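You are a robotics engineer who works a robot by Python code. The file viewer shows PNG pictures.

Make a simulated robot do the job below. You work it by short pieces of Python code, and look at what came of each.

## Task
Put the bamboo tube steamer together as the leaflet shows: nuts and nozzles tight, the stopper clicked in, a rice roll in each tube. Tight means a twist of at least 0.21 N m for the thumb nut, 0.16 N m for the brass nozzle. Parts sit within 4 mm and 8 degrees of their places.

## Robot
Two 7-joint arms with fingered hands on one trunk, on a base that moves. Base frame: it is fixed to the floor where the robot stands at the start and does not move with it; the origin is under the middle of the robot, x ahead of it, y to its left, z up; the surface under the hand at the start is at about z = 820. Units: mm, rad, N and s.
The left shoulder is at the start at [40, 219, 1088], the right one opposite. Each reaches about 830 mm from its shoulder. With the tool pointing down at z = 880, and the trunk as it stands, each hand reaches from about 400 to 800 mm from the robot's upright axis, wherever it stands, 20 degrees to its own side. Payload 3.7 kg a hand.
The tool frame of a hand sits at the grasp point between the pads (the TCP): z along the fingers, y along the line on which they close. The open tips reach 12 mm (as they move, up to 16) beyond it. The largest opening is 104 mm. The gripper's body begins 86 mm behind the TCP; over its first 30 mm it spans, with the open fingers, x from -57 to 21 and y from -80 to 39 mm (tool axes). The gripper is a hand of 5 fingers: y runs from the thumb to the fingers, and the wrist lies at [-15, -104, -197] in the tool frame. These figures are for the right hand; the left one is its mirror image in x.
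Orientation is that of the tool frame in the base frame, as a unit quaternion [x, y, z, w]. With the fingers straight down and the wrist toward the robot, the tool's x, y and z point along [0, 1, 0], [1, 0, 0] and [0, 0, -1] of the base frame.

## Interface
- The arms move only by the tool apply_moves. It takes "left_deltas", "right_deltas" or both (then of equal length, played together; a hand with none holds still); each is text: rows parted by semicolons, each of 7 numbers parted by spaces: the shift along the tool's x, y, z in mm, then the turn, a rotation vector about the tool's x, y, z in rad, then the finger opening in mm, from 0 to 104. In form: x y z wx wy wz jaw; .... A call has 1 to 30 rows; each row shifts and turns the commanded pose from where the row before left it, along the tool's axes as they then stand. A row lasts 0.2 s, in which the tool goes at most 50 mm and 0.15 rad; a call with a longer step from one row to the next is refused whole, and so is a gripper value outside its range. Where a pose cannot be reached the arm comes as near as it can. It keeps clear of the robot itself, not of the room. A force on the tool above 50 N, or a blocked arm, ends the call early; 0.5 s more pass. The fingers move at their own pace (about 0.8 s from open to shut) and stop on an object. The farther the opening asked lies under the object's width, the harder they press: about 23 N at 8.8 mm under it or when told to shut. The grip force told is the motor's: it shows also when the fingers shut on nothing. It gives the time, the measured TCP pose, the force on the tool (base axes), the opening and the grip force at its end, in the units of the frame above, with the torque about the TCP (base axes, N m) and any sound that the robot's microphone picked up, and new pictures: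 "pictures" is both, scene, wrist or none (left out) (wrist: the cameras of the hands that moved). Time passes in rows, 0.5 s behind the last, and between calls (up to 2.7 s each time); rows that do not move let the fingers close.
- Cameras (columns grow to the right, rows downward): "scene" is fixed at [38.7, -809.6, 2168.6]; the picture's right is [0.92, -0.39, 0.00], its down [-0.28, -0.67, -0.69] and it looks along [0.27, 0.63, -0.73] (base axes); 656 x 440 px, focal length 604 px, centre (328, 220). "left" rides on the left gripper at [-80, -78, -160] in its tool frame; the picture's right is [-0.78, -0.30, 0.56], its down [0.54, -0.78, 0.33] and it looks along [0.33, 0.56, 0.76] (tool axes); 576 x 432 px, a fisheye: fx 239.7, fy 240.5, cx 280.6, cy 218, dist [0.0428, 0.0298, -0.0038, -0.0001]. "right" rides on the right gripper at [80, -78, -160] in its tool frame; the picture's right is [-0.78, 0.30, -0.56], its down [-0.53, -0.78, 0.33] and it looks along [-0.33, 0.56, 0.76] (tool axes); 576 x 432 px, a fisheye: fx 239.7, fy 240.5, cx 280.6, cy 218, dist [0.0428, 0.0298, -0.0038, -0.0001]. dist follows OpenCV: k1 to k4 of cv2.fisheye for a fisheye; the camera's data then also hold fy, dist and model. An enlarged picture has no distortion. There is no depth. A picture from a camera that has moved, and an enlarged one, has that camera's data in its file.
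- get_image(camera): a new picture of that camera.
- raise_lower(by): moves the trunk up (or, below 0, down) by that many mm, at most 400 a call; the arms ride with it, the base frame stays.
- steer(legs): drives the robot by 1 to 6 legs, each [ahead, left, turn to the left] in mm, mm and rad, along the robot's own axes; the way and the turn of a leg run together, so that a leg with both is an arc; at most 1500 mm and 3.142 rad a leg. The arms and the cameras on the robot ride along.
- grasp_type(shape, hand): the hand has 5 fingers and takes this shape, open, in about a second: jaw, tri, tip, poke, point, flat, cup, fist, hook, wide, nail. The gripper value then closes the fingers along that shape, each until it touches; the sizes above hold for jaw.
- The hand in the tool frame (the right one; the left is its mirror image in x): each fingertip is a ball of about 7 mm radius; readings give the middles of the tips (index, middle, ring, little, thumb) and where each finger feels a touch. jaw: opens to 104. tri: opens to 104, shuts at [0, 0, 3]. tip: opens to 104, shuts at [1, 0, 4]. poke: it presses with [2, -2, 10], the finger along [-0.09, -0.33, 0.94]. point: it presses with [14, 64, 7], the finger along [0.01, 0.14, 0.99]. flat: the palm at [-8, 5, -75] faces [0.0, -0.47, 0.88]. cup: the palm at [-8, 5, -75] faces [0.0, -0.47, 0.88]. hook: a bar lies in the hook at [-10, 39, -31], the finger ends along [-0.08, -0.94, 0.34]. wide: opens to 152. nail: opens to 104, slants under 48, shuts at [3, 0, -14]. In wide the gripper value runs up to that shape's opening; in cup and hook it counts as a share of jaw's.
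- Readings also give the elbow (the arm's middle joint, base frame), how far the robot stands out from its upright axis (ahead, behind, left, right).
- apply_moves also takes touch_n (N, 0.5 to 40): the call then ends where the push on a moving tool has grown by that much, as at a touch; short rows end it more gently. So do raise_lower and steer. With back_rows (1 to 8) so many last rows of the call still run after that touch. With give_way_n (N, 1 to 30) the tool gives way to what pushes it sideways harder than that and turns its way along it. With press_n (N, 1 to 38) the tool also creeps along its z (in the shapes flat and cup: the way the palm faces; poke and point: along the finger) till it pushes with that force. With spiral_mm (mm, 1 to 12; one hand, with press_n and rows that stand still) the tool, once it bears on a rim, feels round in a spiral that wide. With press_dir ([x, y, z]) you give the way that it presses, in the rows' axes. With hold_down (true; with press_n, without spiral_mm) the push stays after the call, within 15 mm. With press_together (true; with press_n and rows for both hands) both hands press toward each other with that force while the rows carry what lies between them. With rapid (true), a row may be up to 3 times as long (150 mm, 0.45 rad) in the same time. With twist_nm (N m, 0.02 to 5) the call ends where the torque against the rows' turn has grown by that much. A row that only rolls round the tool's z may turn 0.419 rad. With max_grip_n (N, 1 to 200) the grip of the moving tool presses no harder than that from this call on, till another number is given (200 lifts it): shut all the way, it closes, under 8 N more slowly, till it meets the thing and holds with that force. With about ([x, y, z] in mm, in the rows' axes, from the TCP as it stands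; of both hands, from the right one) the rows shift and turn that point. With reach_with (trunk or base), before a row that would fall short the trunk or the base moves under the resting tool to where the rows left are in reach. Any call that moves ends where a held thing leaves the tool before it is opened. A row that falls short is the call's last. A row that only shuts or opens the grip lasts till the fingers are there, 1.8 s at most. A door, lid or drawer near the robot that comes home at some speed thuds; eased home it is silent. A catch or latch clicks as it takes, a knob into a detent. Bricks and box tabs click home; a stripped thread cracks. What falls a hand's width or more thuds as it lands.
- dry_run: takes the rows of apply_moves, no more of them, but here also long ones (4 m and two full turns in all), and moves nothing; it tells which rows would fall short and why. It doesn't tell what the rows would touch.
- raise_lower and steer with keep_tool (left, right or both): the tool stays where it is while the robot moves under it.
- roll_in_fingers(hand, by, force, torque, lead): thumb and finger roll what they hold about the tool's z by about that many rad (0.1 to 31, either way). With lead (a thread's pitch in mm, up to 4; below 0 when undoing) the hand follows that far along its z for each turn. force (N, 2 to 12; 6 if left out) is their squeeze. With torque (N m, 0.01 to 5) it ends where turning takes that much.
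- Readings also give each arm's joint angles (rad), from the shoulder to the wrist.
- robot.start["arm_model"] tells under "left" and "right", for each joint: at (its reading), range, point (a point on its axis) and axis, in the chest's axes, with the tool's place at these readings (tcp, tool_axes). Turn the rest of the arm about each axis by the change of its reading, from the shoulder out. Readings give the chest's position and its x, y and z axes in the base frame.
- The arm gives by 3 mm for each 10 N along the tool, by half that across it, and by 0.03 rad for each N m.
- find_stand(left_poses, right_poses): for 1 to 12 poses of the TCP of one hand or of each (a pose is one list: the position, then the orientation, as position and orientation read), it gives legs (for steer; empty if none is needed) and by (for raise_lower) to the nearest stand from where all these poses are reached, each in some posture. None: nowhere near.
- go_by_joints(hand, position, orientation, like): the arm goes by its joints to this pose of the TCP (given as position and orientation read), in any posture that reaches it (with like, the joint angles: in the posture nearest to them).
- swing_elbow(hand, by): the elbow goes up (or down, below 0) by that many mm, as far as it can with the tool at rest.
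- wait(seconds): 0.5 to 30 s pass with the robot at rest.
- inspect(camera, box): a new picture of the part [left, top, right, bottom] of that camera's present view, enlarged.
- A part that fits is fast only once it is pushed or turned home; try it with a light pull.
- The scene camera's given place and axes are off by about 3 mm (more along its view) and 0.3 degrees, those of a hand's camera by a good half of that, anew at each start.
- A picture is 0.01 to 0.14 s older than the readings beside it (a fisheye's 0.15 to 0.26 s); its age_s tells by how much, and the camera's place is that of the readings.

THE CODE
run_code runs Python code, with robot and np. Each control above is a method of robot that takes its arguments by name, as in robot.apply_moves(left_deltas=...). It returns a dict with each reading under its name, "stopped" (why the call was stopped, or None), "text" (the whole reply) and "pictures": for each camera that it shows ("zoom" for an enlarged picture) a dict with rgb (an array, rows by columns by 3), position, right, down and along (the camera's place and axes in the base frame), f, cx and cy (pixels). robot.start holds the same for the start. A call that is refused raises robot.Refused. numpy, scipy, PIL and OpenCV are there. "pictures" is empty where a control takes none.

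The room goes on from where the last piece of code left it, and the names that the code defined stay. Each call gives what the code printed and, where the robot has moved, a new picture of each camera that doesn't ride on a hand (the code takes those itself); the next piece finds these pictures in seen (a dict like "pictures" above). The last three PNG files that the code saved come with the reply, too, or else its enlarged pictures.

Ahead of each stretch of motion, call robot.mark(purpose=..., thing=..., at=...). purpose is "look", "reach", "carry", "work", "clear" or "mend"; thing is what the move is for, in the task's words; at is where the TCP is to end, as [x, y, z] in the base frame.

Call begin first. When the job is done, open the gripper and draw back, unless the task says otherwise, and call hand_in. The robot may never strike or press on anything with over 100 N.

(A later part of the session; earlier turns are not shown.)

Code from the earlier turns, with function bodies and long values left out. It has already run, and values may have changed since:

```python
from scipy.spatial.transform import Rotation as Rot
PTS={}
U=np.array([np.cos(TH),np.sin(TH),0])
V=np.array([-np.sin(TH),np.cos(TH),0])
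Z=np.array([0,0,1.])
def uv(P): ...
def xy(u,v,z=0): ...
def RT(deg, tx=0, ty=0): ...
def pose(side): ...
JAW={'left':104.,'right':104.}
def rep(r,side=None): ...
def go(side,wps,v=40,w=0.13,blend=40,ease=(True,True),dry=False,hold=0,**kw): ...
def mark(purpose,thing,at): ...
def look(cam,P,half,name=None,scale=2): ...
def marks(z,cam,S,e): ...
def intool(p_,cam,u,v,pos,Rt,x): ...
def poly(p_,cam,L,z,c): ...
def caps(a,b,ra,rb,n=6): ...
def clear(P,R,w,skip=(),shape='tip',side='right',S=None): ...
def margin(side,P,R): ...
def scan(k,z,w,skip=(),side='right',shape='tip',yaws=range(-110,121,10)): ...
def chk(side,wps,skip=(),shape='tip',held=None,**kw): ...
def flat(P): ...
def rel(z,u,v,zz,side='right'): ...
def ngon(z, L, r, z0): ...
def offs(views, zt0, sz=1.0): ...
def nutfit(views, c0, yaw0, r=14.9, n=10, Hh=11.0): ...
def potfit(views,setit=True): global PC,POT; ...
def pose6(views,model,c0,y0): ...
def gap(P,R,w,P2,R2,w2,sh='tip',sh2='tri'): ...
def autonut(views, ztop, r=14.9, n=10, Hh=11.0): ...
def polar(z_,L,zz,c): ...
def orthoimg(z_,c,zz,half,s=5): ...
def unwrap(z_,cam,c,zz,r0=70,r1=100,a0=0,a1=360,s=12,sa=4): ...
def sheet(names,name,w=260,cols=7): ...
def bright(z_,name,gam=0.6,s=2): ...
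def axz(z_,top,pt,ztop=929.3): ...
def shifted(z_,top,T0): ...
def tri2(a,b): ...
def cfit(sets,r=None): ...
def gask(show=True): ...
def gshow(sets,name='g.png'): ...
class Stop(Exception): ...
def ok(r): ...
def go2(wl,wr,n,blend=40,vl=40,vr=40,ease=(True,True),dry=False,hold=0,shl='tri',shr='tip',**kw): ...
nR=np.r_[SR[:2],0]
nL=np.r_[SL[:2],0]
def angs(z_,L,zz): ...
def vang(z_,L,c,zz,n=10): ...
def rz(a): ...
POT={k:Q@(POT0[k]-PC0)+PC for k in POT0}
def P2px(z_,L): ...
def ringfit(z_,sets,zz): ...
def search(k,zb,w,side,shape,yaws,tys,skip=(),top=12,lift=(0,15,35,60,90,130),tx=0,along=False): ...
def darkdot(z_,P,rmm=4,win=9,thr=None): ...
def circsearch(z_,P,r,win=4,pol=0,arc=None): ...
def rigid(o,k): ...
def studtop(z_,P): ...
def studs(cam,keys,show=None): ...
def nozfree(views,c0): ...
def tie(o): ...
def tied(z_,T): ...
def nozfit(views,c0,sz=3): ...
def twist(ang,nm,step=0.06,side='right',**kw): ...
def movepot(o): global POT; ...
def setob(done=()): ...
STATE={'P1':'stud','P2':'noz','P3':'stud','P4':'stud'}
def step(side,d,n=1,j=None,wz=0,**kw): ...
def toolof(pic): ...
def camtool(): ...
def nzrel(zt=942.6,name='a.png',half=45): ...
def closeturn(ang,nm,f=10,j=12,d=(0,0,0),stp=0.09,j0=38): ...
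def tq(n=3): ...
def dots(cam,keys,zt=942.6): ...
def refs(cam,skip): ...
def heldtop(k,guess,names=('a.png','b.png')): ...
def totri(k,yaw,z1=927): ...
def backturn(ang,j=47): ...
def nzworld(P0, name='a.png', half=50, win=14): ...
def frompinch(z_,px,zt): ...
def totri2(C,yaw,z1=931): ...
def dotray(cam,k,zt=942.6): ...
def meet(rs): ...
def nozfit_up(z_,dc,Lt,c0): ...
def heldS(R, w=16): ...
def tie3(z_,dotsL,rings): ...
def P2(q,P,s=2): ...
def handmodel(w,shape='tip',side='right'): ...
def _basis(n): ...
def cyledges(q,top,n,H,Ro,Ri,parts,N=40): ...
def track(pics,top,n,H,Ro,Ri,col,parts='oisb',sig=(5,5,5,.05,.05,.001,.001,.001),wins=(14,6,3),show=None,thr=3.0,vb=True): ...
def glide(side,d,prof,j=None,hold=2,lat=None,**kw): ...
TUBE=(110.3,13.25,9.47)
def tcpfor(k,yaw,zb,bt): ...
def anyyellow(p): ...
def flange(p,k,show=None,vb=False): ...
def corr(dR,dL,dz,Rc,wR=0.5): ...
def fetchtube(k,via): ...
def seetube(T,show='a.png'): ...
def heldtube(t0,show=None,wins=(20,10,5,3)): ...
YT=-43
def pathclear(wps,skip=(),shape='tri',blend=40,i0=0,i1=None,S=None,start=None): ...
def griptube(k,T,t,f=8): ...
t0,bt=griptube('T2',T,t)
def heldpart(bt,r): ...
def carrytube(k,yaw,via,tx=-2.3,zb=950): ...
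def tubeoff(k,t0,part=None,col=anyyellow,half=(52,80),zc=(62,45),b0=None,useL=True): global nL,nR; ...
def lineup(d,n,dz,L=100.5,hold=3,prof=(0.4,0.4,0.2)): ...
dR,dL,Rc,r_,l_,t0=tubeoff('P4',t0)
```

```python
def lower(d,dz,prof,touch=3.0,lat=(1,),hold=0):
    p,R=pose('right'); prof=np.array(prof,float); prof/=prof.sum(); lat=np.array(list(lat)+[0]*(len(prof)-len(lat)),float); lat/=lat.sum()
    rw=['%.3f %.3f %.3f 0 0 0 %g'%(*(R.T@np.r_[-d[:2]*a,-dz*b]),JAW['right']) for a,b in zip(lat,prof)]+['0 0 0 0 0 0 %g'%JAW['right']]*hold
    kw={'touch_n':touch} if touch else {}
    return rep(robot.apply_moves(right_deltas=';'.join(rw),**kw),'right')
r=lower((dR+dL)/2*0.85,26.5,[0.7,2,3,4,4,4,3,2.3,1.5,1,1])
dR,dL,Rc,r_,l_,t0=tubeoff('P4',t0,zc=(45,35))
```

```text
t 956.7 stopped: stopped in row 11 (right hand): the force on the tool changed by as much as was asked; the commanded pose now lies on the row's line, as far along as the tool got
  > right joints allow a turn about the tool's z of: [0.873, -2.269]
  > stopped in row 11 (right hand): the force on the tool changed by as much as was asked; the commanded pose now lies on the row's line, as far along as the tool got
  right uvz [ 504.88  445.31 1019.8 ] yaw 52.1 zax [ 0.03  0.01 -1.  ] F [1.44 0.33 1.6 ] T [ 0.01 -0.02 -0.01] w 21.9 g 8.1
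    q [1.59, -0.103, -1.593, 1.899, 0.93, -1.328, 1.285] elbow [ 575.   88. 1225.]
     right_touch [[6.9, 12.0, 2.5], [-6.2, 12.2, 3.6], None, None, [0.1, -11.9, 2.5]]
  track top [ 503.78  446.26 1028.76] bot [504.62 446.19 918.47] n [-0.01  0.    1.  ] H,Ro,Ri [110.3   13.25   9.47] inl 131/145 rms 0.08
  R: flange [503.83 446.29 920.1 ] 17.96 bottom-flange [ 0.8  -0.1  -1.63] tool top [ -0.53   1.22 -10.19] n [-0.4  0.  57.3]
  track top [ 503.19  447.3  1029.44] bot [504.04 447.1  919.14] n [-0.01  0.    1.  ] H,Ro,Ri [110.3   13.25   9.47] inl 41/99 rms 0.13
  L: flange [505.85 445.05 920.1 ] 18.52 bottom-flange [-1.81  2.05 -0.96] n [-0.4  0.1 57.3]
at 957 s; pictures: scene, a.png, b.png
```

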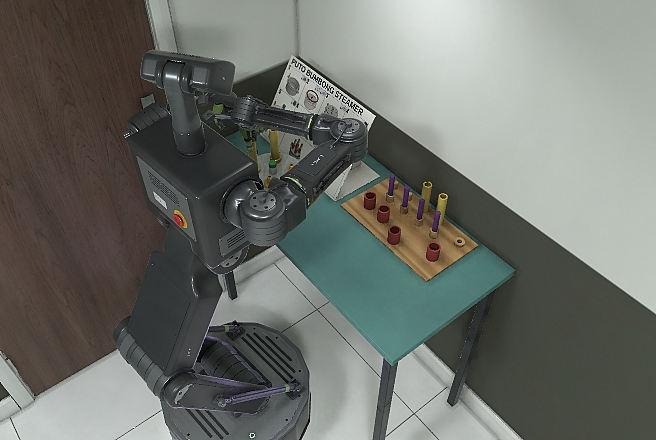

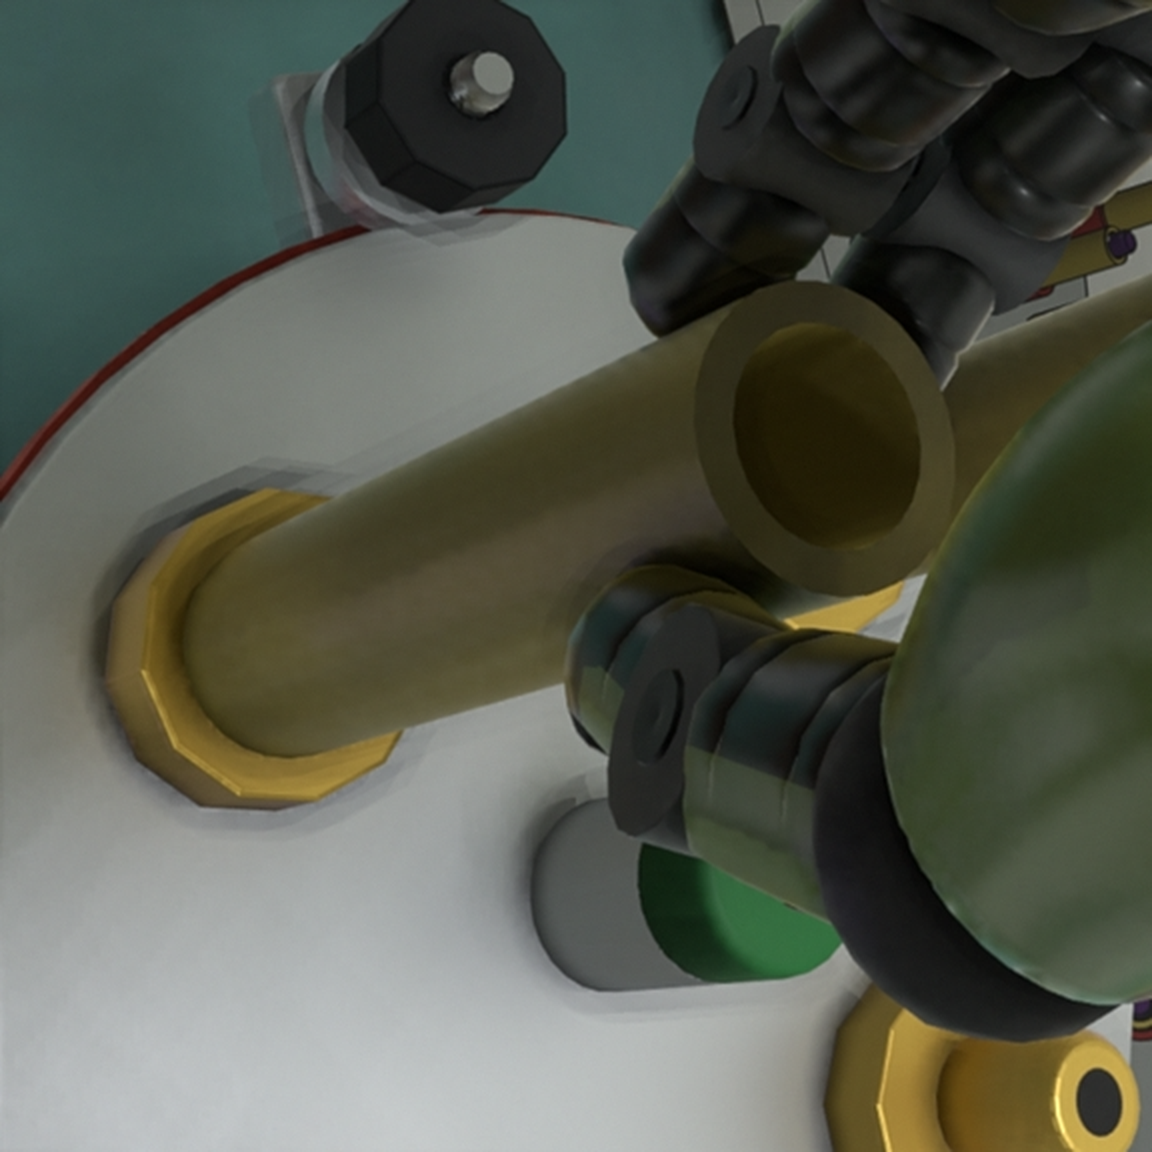

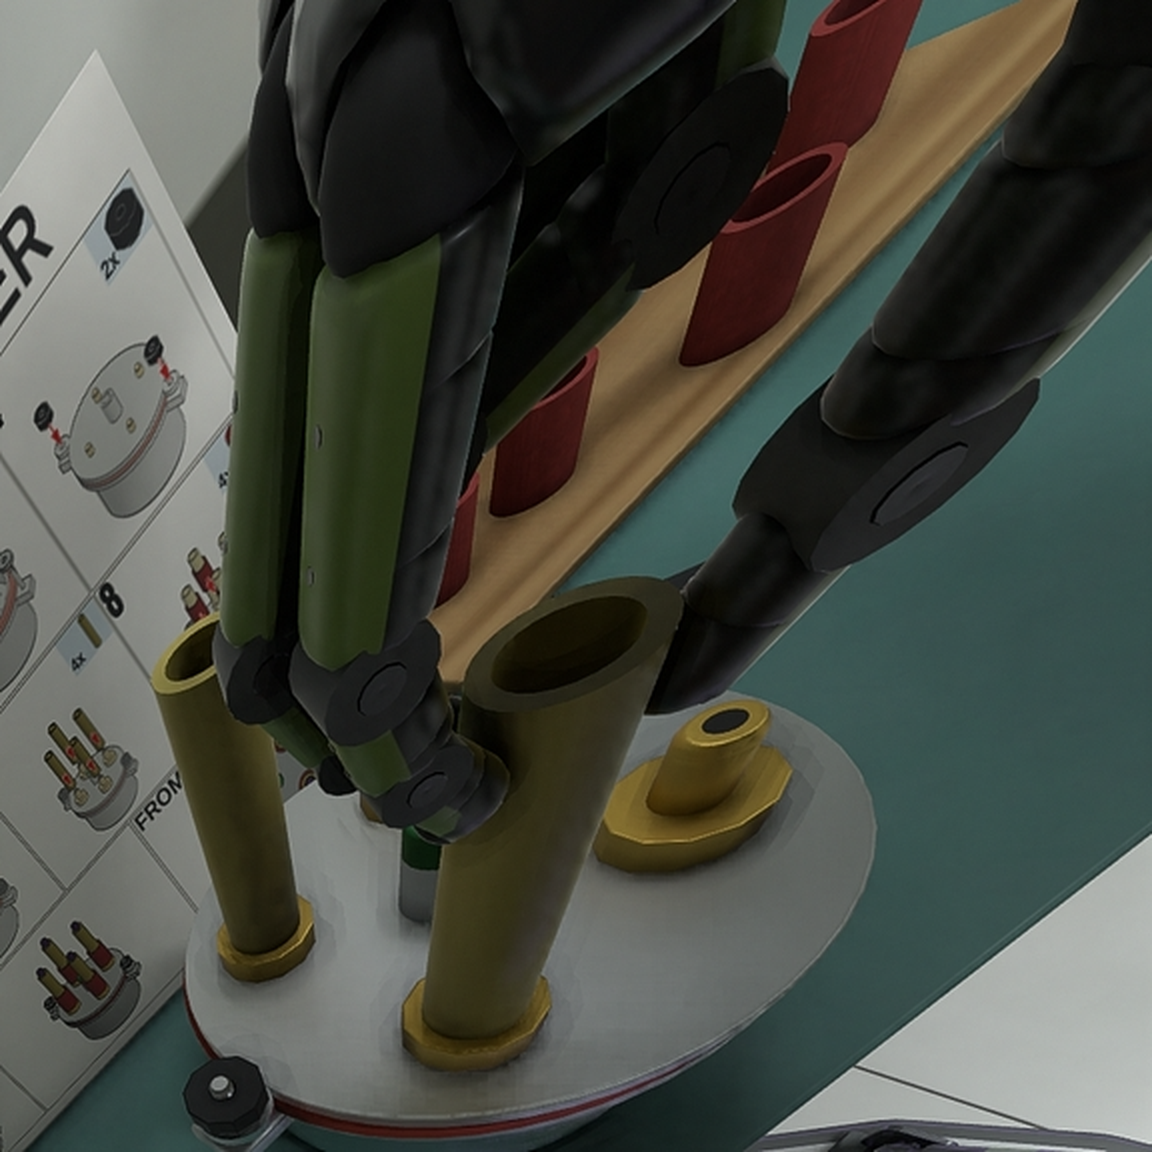

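```python
def fetchtube(k,via,off=(-1.0,-0.8)):
    T=np.r_[PTS[k][:2],0]; p,R=pose('right')
    mark('clear','bamboo tube',p+Z*45); ok(step('right',(0,0,0),1,j=43))
    wps=[(p+Z*48,R,43)]+via+[(T+Z*995-U*55+V*8,RT(YT),43),(T+Z*972-U*6,RT(YT),43),(T+Z*955.5+U*off[0]+V*off[1],RT(YT),43)]
    c=pathclear(wps,(),'tri',30,i0=3); assert c>3
    mark('reach','bamboo tube',T+Z*928)
    r=ok(go('right',wps,v=[14]+[38]*(len(via)+1)+[22,9],w=0.14,blend=30,hold=3))
    return T
STATE['P4']='tube'; setob()
T=fetchtube('T3',[(xy(640,245,1055),RT(10),43)])
t=seetube(T)
```

```text
t 958.2 stopped: None
  > right joints allow a turn about the tool's z of: [0.873, -2.269]
  right uvz [ 505.02  445.07 1019.5 ] yaw 52.1 zax [ 0.03  0.01 -1.  ] F [-0.34 -0.11 -0.2 ] T [ 0.01 -0.   -0.01] w 43.3 g 0.1
    q [1.59, -0.103, -1.595, 1.899, 0.929, -1.328, 1.286] elbow [ 575.   88. 1225.]
     right_mean force [0.1, 0.13, 0.44]
  path clear 9.5 wall at [858.  51. 956.]
t 963.6 stopped: None
  > right joints allow a turn about the tool's z of: [0.873, -2.269]
  right uvz [856.52  51.08 956.5 ] yaw -42.9 zax [ 0. -0. -1.] F [ 0.09 -0.44 -0.5 ] T [ 0.01 -0.    0.01] w 43.2 g 0.1
    q [1.51, 0.497, -1.686, 1.278, 0.911, -1.489, 1.717] elbow [ 570. -103. 1201.]
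     right_mean force [-0.05, 0.13, 0.18]
  track top [860.33  50.93 939.05] bot [860.52  51.01 828.75] n [-0. -0.  1.] H,Ro,Ri [110.3   13.25   9.47] inl 132/138 rms 0.05
tool [ 1.98  2.07 19.29] camTCP [857.47  50.93 958.34]
at 964 s; pictures: scene, a.png
```

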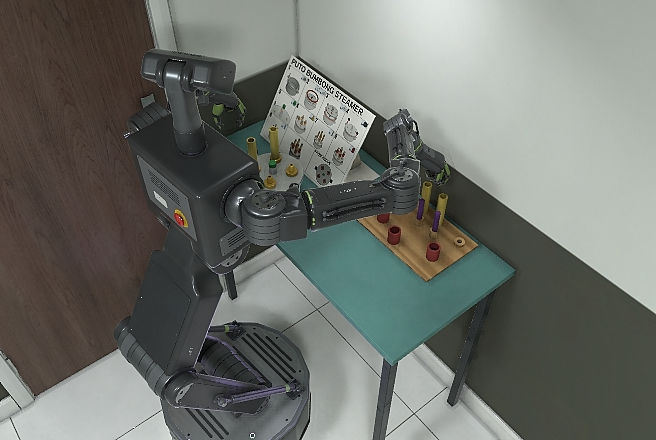

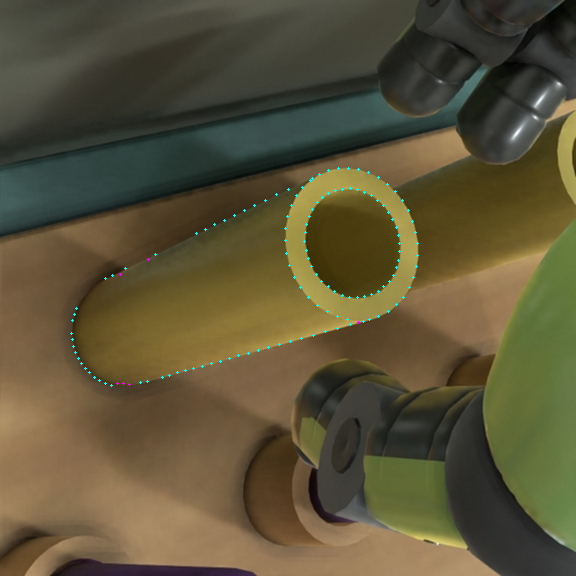

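```python
t0,bt=griptube('T3',T,t)
```

```text
t 965.7 stopped: None
  > right joints allow a turn about the tool's z of: [0.873, -2.269]
  right uvz [857.3   51.28 930.3 ] yaw -42.9 zax [ 0. -0. -1.] F [-0.09  0.44 -0.2 ] T [-0.02 -0.03  0.01] w 43.2 g 0.0
    q [1.459, 0.48, -1.691, 1.239, 0.88, -1.447, 1.731] elbow [ 570.  -98. 1184.]
     right_mean force [-0.15, 0.08, -0.02]
  track top [860.12  52.12 939.14] bot [860.47  52.47 828.84] n [-0. -0.  1.] H,Ro,Ri [110.3   13.25   9.47] inl 129/133 rms 0.06
tool [ 1.06 -0.32 -8.83] camTCP [859.65  51.12 930.31]
t 967.2 stopped: None
  > right joints allow a turn about the tool's z of: [0.873, -2.269]
  right uvz [857.79  52.7  929.1 ] yaw -42.9 zax [ 0. -0. -1.] F [ 0.7  -0.09 -1.  ] T [ 0.01 -0.01  0.  ] w 19.8 g 8.1
    q [1.457, 0.48, -1.691, 1.239, 0.878, -1.447, 1.733] elbow [ 570.  -98. 1184.]
     right_mean force [0.22, -0.03, -0.06]
     right_touch [[6.6, 12.0, 3.7], [-6.3, 10.8, 2.6], None, None, [0.5, -13.1, 2.9]]
[[8.6, 15.8, 4.1], [-9.2, 15.6, 2.7], [-24.4, -7.2, -62.1], [-36.8, -8.0, -67.0], [0.4, -18.4, 3.3]]
  track top [858.78  52.2  938.66] bot [858.55  51.94 828.36] n [0. 0. 1.] H,Ro,Ri [110.3   13.25   9.47] inl 134/146 rms 0.06
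tool top [ 0.52 -0.19 -9.53] bottom [  0.41  -0.26 100.77]
at 967 s; pictures: scene, a.png
```

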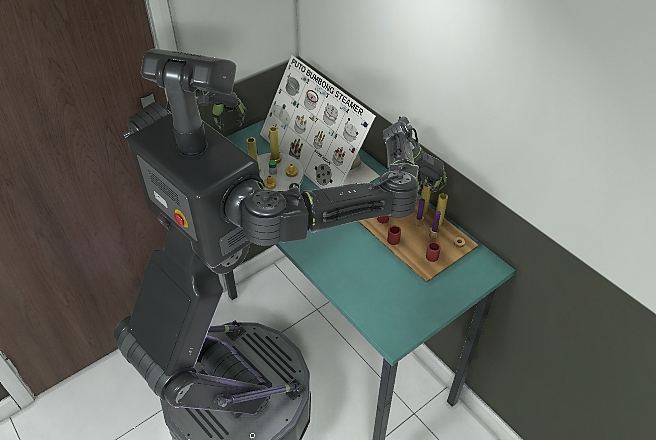

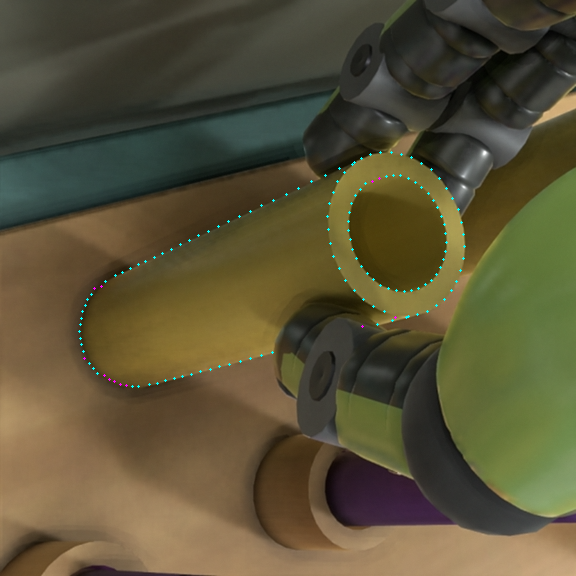

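```python
def carrytube(k,yaw,via,tx=-0.7,zb=948.5):
    p,R=pose('right'); Rk=RT(yaw,tx); b=np.array([bt[0],t0[1]+np.sin(np.radians(tx))*100,bt[2]])
    E=np.r_[POT[k][:2],zb]-Rk@b; mark('carry','bamboo tube',E-Z*(zb-920))
    wps=[(p+Z*38,R),(p+Z*134-U*10,R)]+via+[(np.r_[E[:2],1064],Rk),(E,Rk)]
    c1=pathclear(wps,(),'tri',35,S=handmodel(22,'tri')); c2=pathclear(wps,(),'tri',35,i0=12,i1=-4,S=heldpart(b,13.3)); print('  gap',gap(E,Rk,22,*pose('left'),40,'tri'))
    assert min(c1,c2)>4
    return ok(go('right',wps,v=[12,30]+[36]*(len(via)+1)+[7],w=0.14,blend=35,hold=3))
carrytube('P2',25,[(xy(690,215,1065),RT(-3,-0.4))])
```

```text
path clear 10.7 wall at [858.  53. 933.]
  path clear 17.6 P2 at [ 600.  352. 1063.]
  gap 133.99189307891743
t 972.4 stopped: None
  > right joints allow a turn about the tool's z of: [1.745, -3.316]
  right uvz [ 591.99  364.27 1049.5 ] yaw 24.9 zax [ 0.01  0.   -1.  ] F [ 0.36 -0.2  -1.  ] T [ 0.   -0.03  0.03] w 19.3 g 8.2
    q [1.677, 0.098, -1.566, 1.925, 1.016, -1.511, 1.527] elbow [ 589.   24. 1248.]
     right_mean force [-0.24, 0.01, -0.22]
     right_touch [[6.0, 11.5, 4.1], [-5.8, 9.7, 3.0], None, None, [-0.3, -12.8, 2.6]]
at 972 s; pictures: scene
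```

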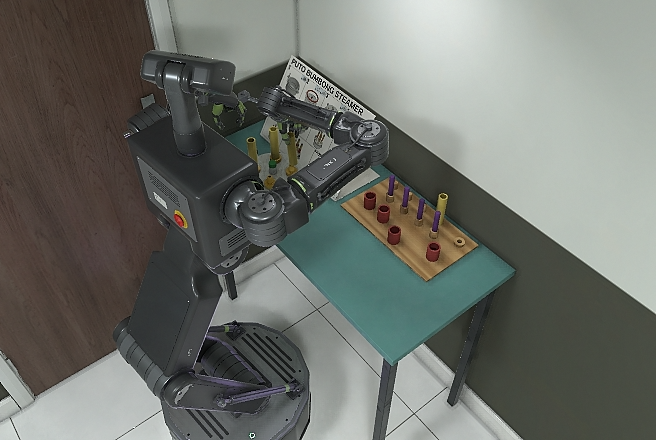

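```python
dR,dL,Rc,r_,l_,t0=tubeoff('P2',t0)
```

```text
track top [ 592.01  364.85 1058.97] bot [596.98 362.83 948.8 ] n [-0.04  0.02  1.  ] H,Ro,Ri [110.3   13.25   9.47] inl 124/126 rms 0.08
  R: flange [590.7  366.67 920.1 ] 18.03 bottom-flange [ 6.28 -3.84 28.7 ] tool top [ 0.87 -0.66 -9.56] n [-2.6  1.  57.2]
  track top [ 592.28  363.45 1058.9 ] bot [598.19 360.46 948.8 ] n [-0.05  0.03  1.  ] H,Ro,Ri [110.3   13.25   9.47] inl 45/98 rms 0.17
  L: flange [591.42 365.56 920.1 ] 18.02 bottom-flange [ 6.78 -5.1  28.7 ] n [-3.1  1.6 57.2]
at 972 s; pictures: a.png, b.png
```

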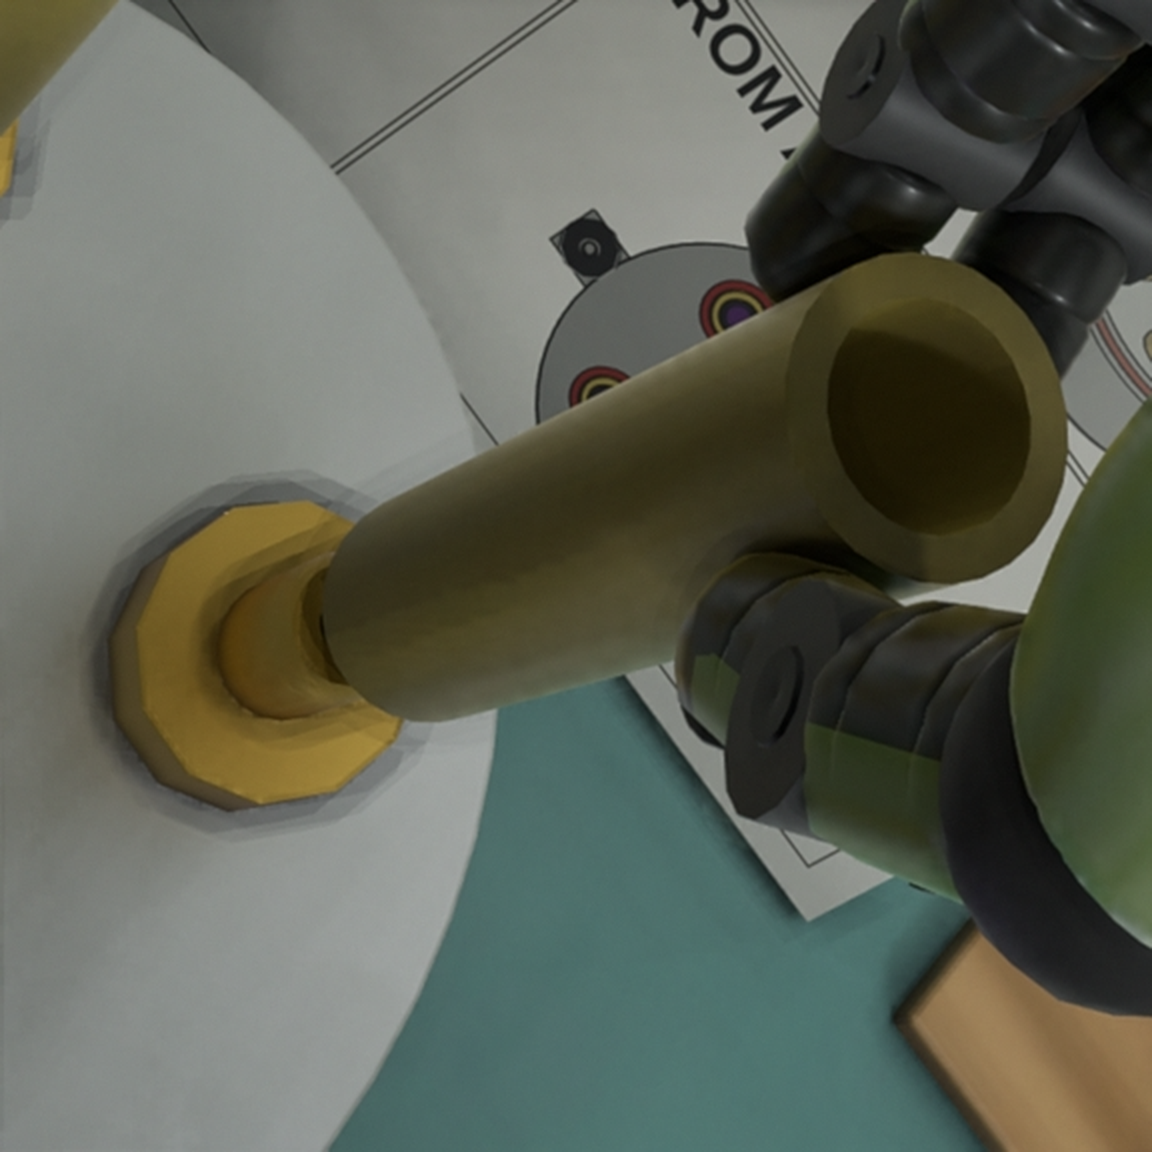

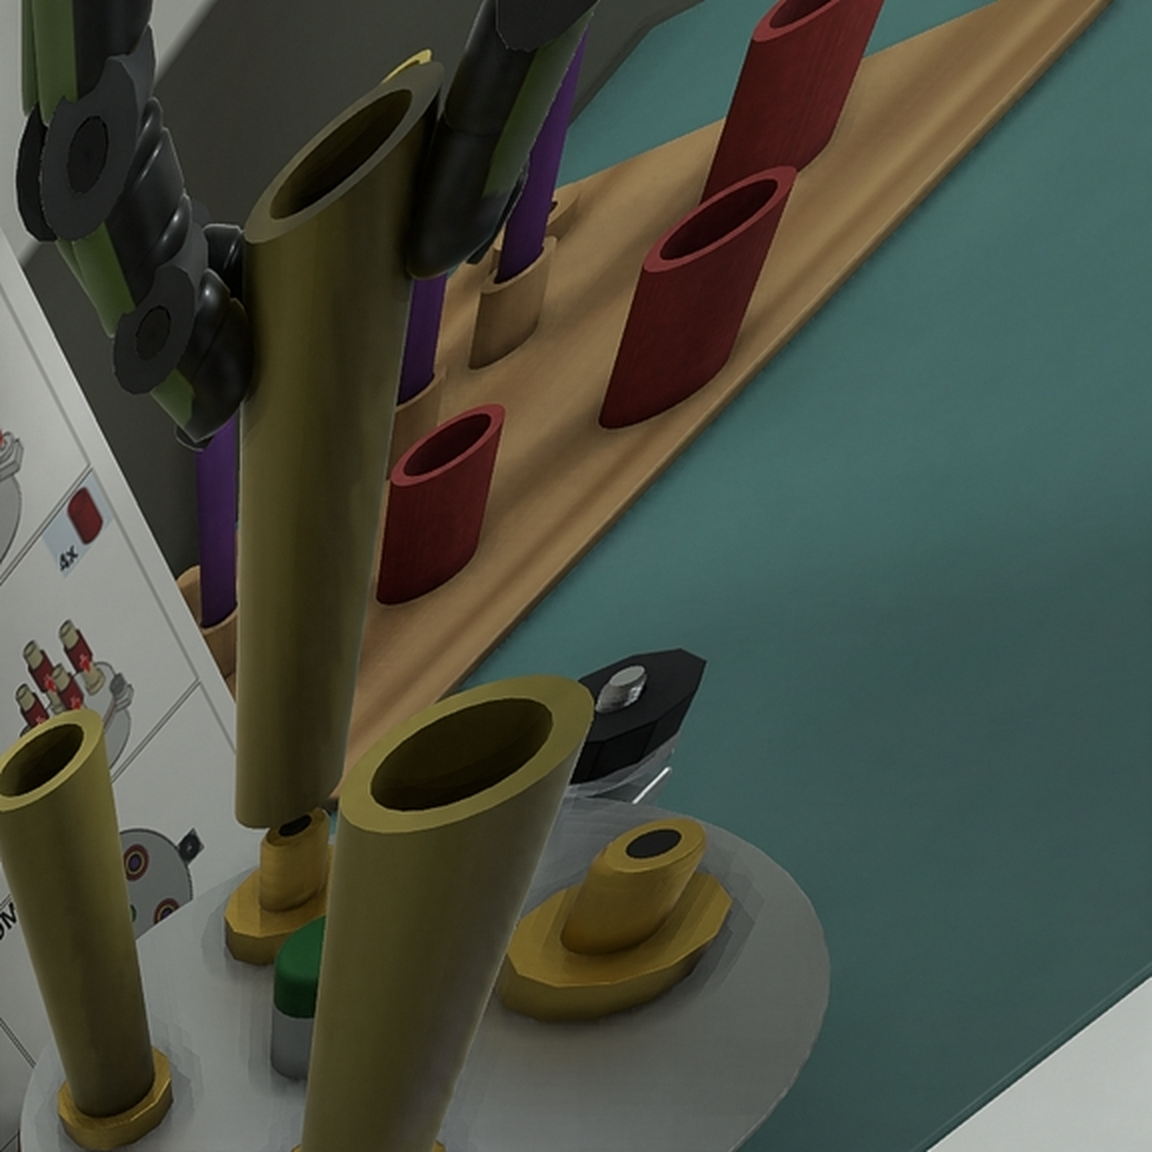

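```python
lineup(dR,nR,3.3,prof=(0.25,0.35,0.28,0.12))
dR,dL,Rc,r_,l_,t0=tubeoff('P2',t0)
```

```text
t 973.9 stopped: None
  > right joints allow a turn about the tool's z of: [1.745, -3.316]
  right uvz [ 590.57  367.78 1046.  ] yaw 24.9 zax [-0.04  0.02 -1.  ] F [-0.2   0.78 -0.3 ] T [0.02 0.   0.  ] w 18.0 g 8.1
    q [1.655, 0.112, -1.552, 1.915, 1.033, -1.485, 1.518] elbow [ 583.   16. 1244.]
     right_mean force [-0.07, -0.11, -0.2]
     right_touch [[6.0, 11.3, 4.3], [-5.2, 10.9, 2.5], None, None, [-0.5, -12.8, 3.1]]
  track top [ 591.54  366.47 1054.23] bot [588.22 368.08 943.99] n [ 0.03 -0.01  1.  ] H,Ro,Ri [110.3   13.25   9.47] inl 126/130 rms 0.07
  R: flange [590.72 366.34 920.1 ] 18.04 bottom-flange [-2.5   1.73 23.89] tool top [ 0.6  -0.05 -9.28] n [ 1.7 -0.8 57.3]
  track top [ 591.94  365.25 1054.79] bot [589.05 366.21 944.53] n [ 0.03 -0.01  1.  ] H,Ro,Ri [110.3   13.25   9.47] inl 50/97 rms 0.14
  L: flange [591.25 365.67 920.1 ] 17.99 bottom-flange [-2.2   0.55 24.43] n [ 1.5 -0.5 57.3]
at 974 s; pictures: scene, a.png, b.png
```

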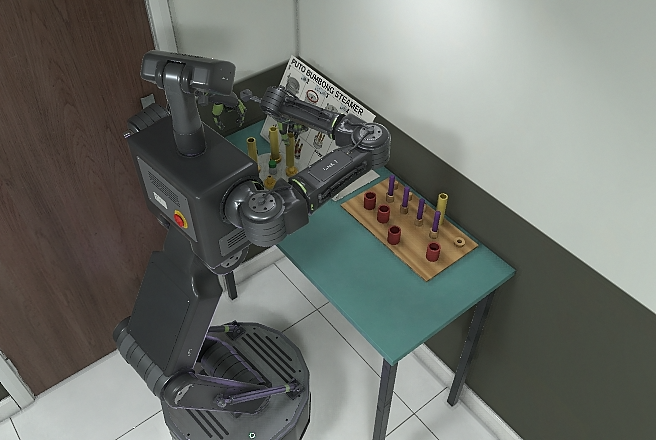

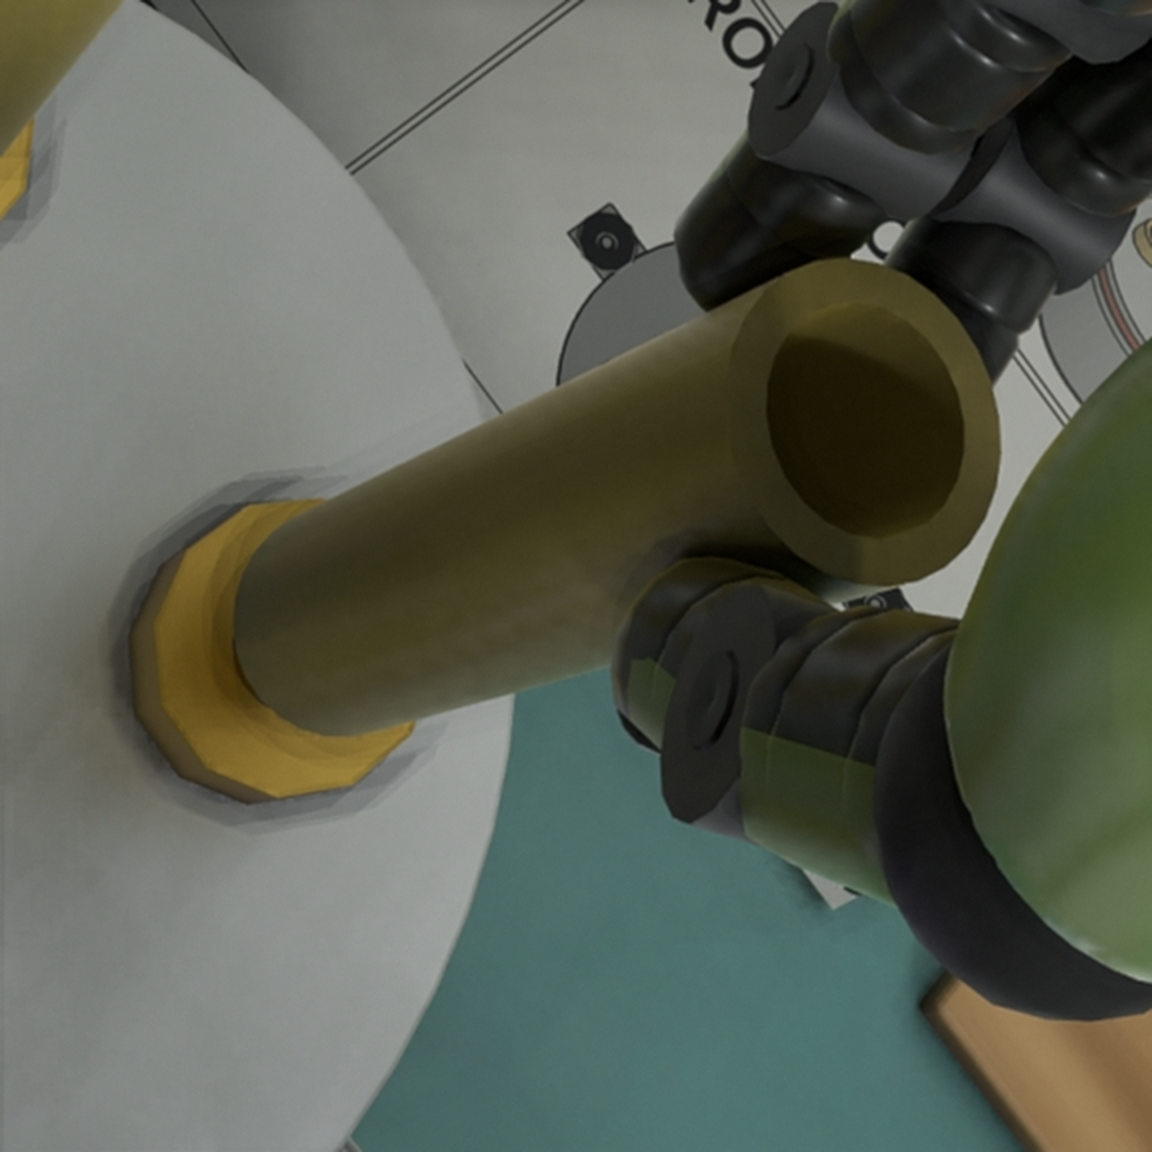

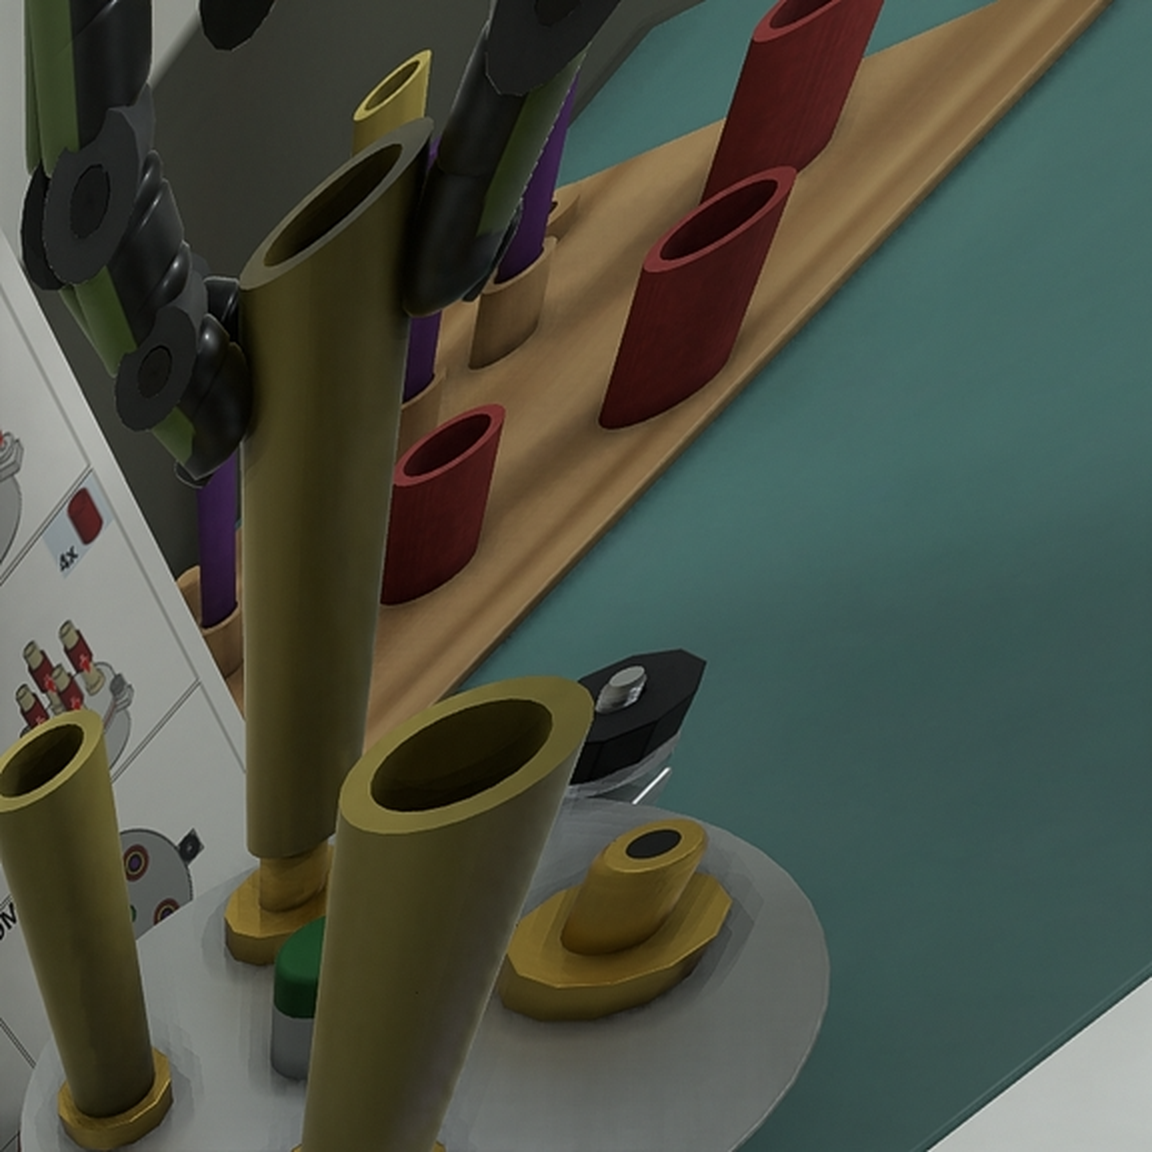

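```python
nh=(nR+Z)/2
lineup(0.75*dR+0.25*dL,nh,0.5,prof=(0.5,0.5),hold=2)
dR,dL,Rc,r_,l_,t0=tubeoff('P2',t0)
```

```text
t 974.8 stopped: None
  > right joints allow a turn about the tool's z of: [1.745, -3.316]
  right uvz [ 592.22  366.6  1046.1 ] yaw 24.8 zax [-0.02  0.02 -1.  ] F [ 0.2  -0.78 -0.9 ] T [ 0.    0.   -0.03] w 18.0 g 8.1
    q [1.656, 0.11, -1.559, 1.92, 1.021, -1.489, 1.522] elbow [ 586.   21. 1246.]
     right_mean force [-0.46, -0.48, 0.0]
     right_touch [[6.7, 12.4, 4.2], [-6.1, 11.0, 2.8], None, None, [0.4, -13.0, 3.5]]
  track top [ 593.82  366.92 1054.62] bot [592.09 368.14 944.34] n [ 0.02 -0.01  1.  ] H,Ro,Ri [110.3   13.25   9.47] inl 125/131 rms 0.07
  R: flange [592.28 367.23 920.1 ] 18.05 bottom-flange [-0.18  0.91 24.24] tool top [ 0.55  0.   -9.22] n [ 0.9 -0.6 57.3]
  track top [ 595.7   364.98 1054.25] bot [590.83 365.4  944.05] n [ 0.04 -0.    1.  ] H,Ro,Ri [110.3   13.25   9.47] inl 35/99 rms 0.17
  L: flange [591.31 365.81 920.1 ] 17.86 bottom-flange [-0.48 -0.42 23.95] n [ 2.5 -0.2 57.2]
at 975 s; pictures: scene, a.png, b.png
```

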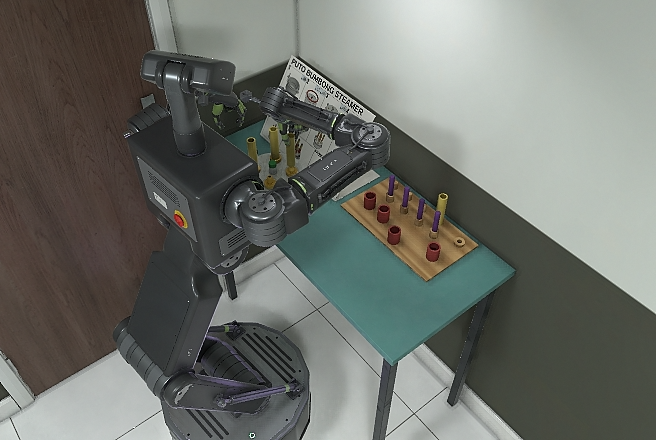

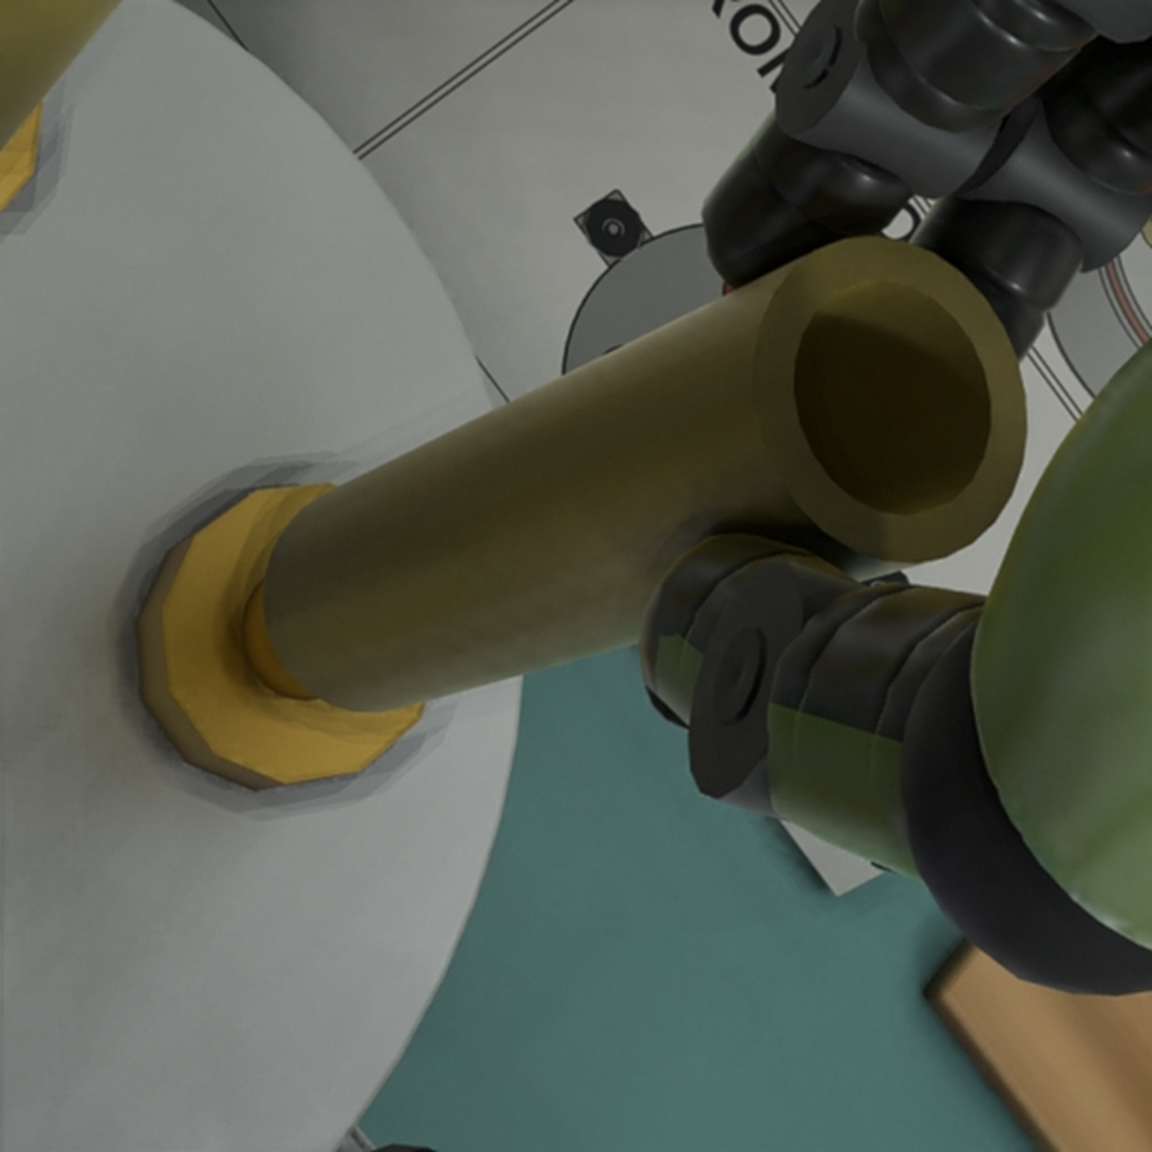

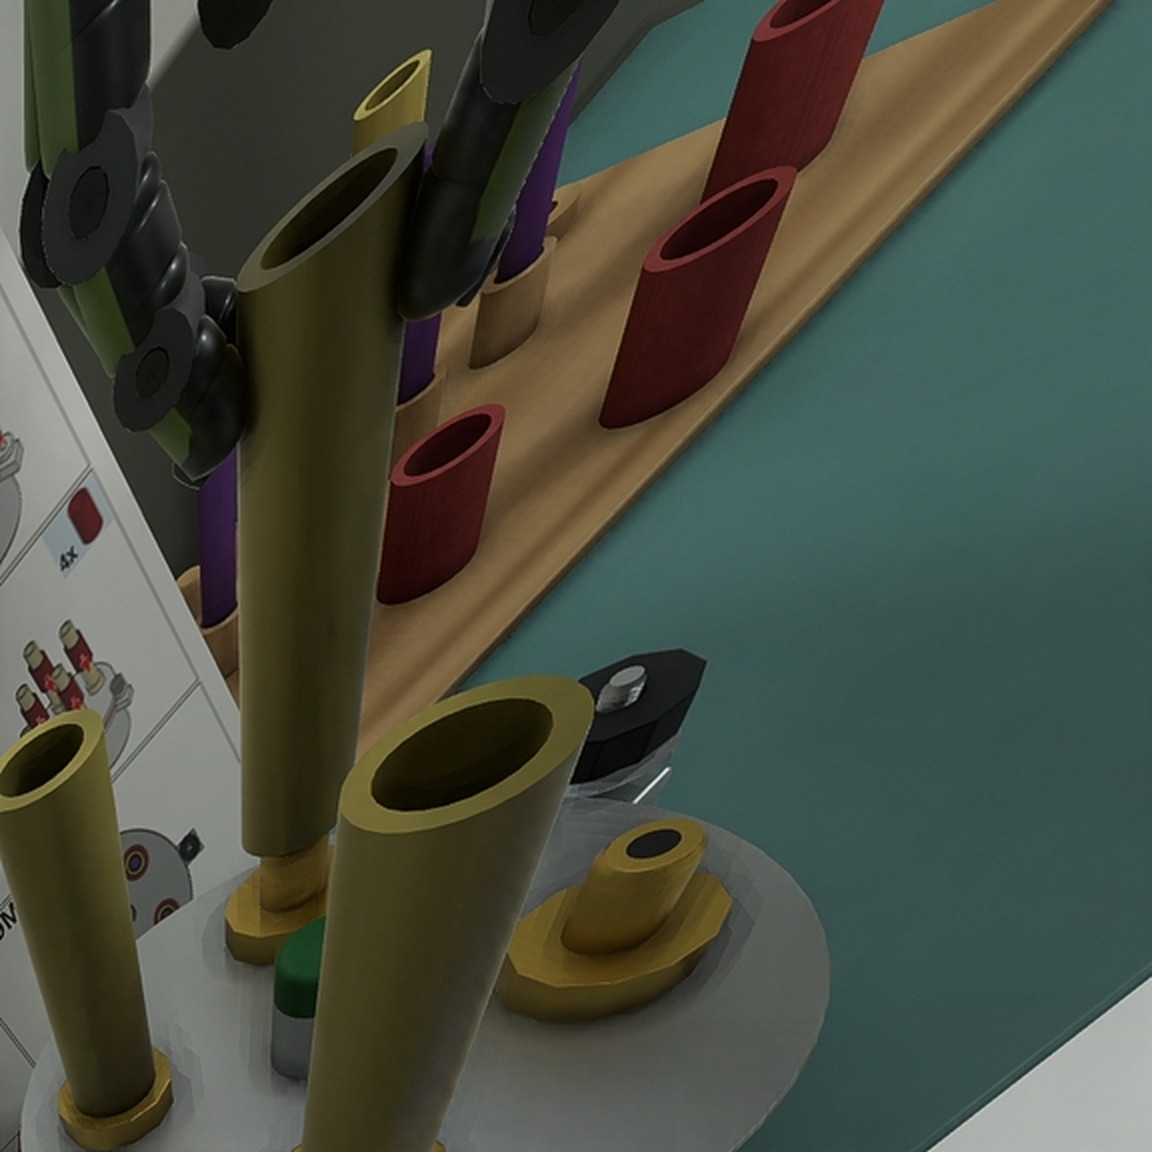

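```python
r=lower(dR*0.7,26.5,[1.2,2,3,4,4,4,3,2.3,1.5,1,1])
dR,dL,Rc,r_,l_,t0=tubeoff('P2',t0,zc=(45,35),useL=False)
```

```text
t 977.5 stopped: None
  > right joints allow a turn about the tool's z of: [1.92, -3.316]
  right uvz [ 591.56  365.74 1020.  ] yaw 24.9 zax [-0.02  0.03 -1.  ] F [-0.55  0.26  3.1 ] T [-0.04  0.01  0.03] w 18.0 g 7.7
    q [1.609, 0.108, -1.6, 1.923, 0.958, -1.468, 1.543] elbow [ 587.   21. 1227.]
     right_touch [[5.9, 12.1, 4.3], [-6.3, 11.0, 2.9], None, None, [0.0, -13.5, 3.3]]
  track top [ 591.28  365.14 1030.63] bot [590.06 365.61 920.34] n [ 0.01 -0.    1.  ] H,Ro,Ri [110.3   13.25   9.47] inl 126/133 rms 0.08
  R: flange [590.41 366.07 920.1 ] 18.17 bottom-flange [-0.35 -0.45  0.24] tool top [ 0.74 -0.03 -9.42] n [ 0.6 -0.2 57.3]
at 978 s; pictures: scene, a.png, b.png
```

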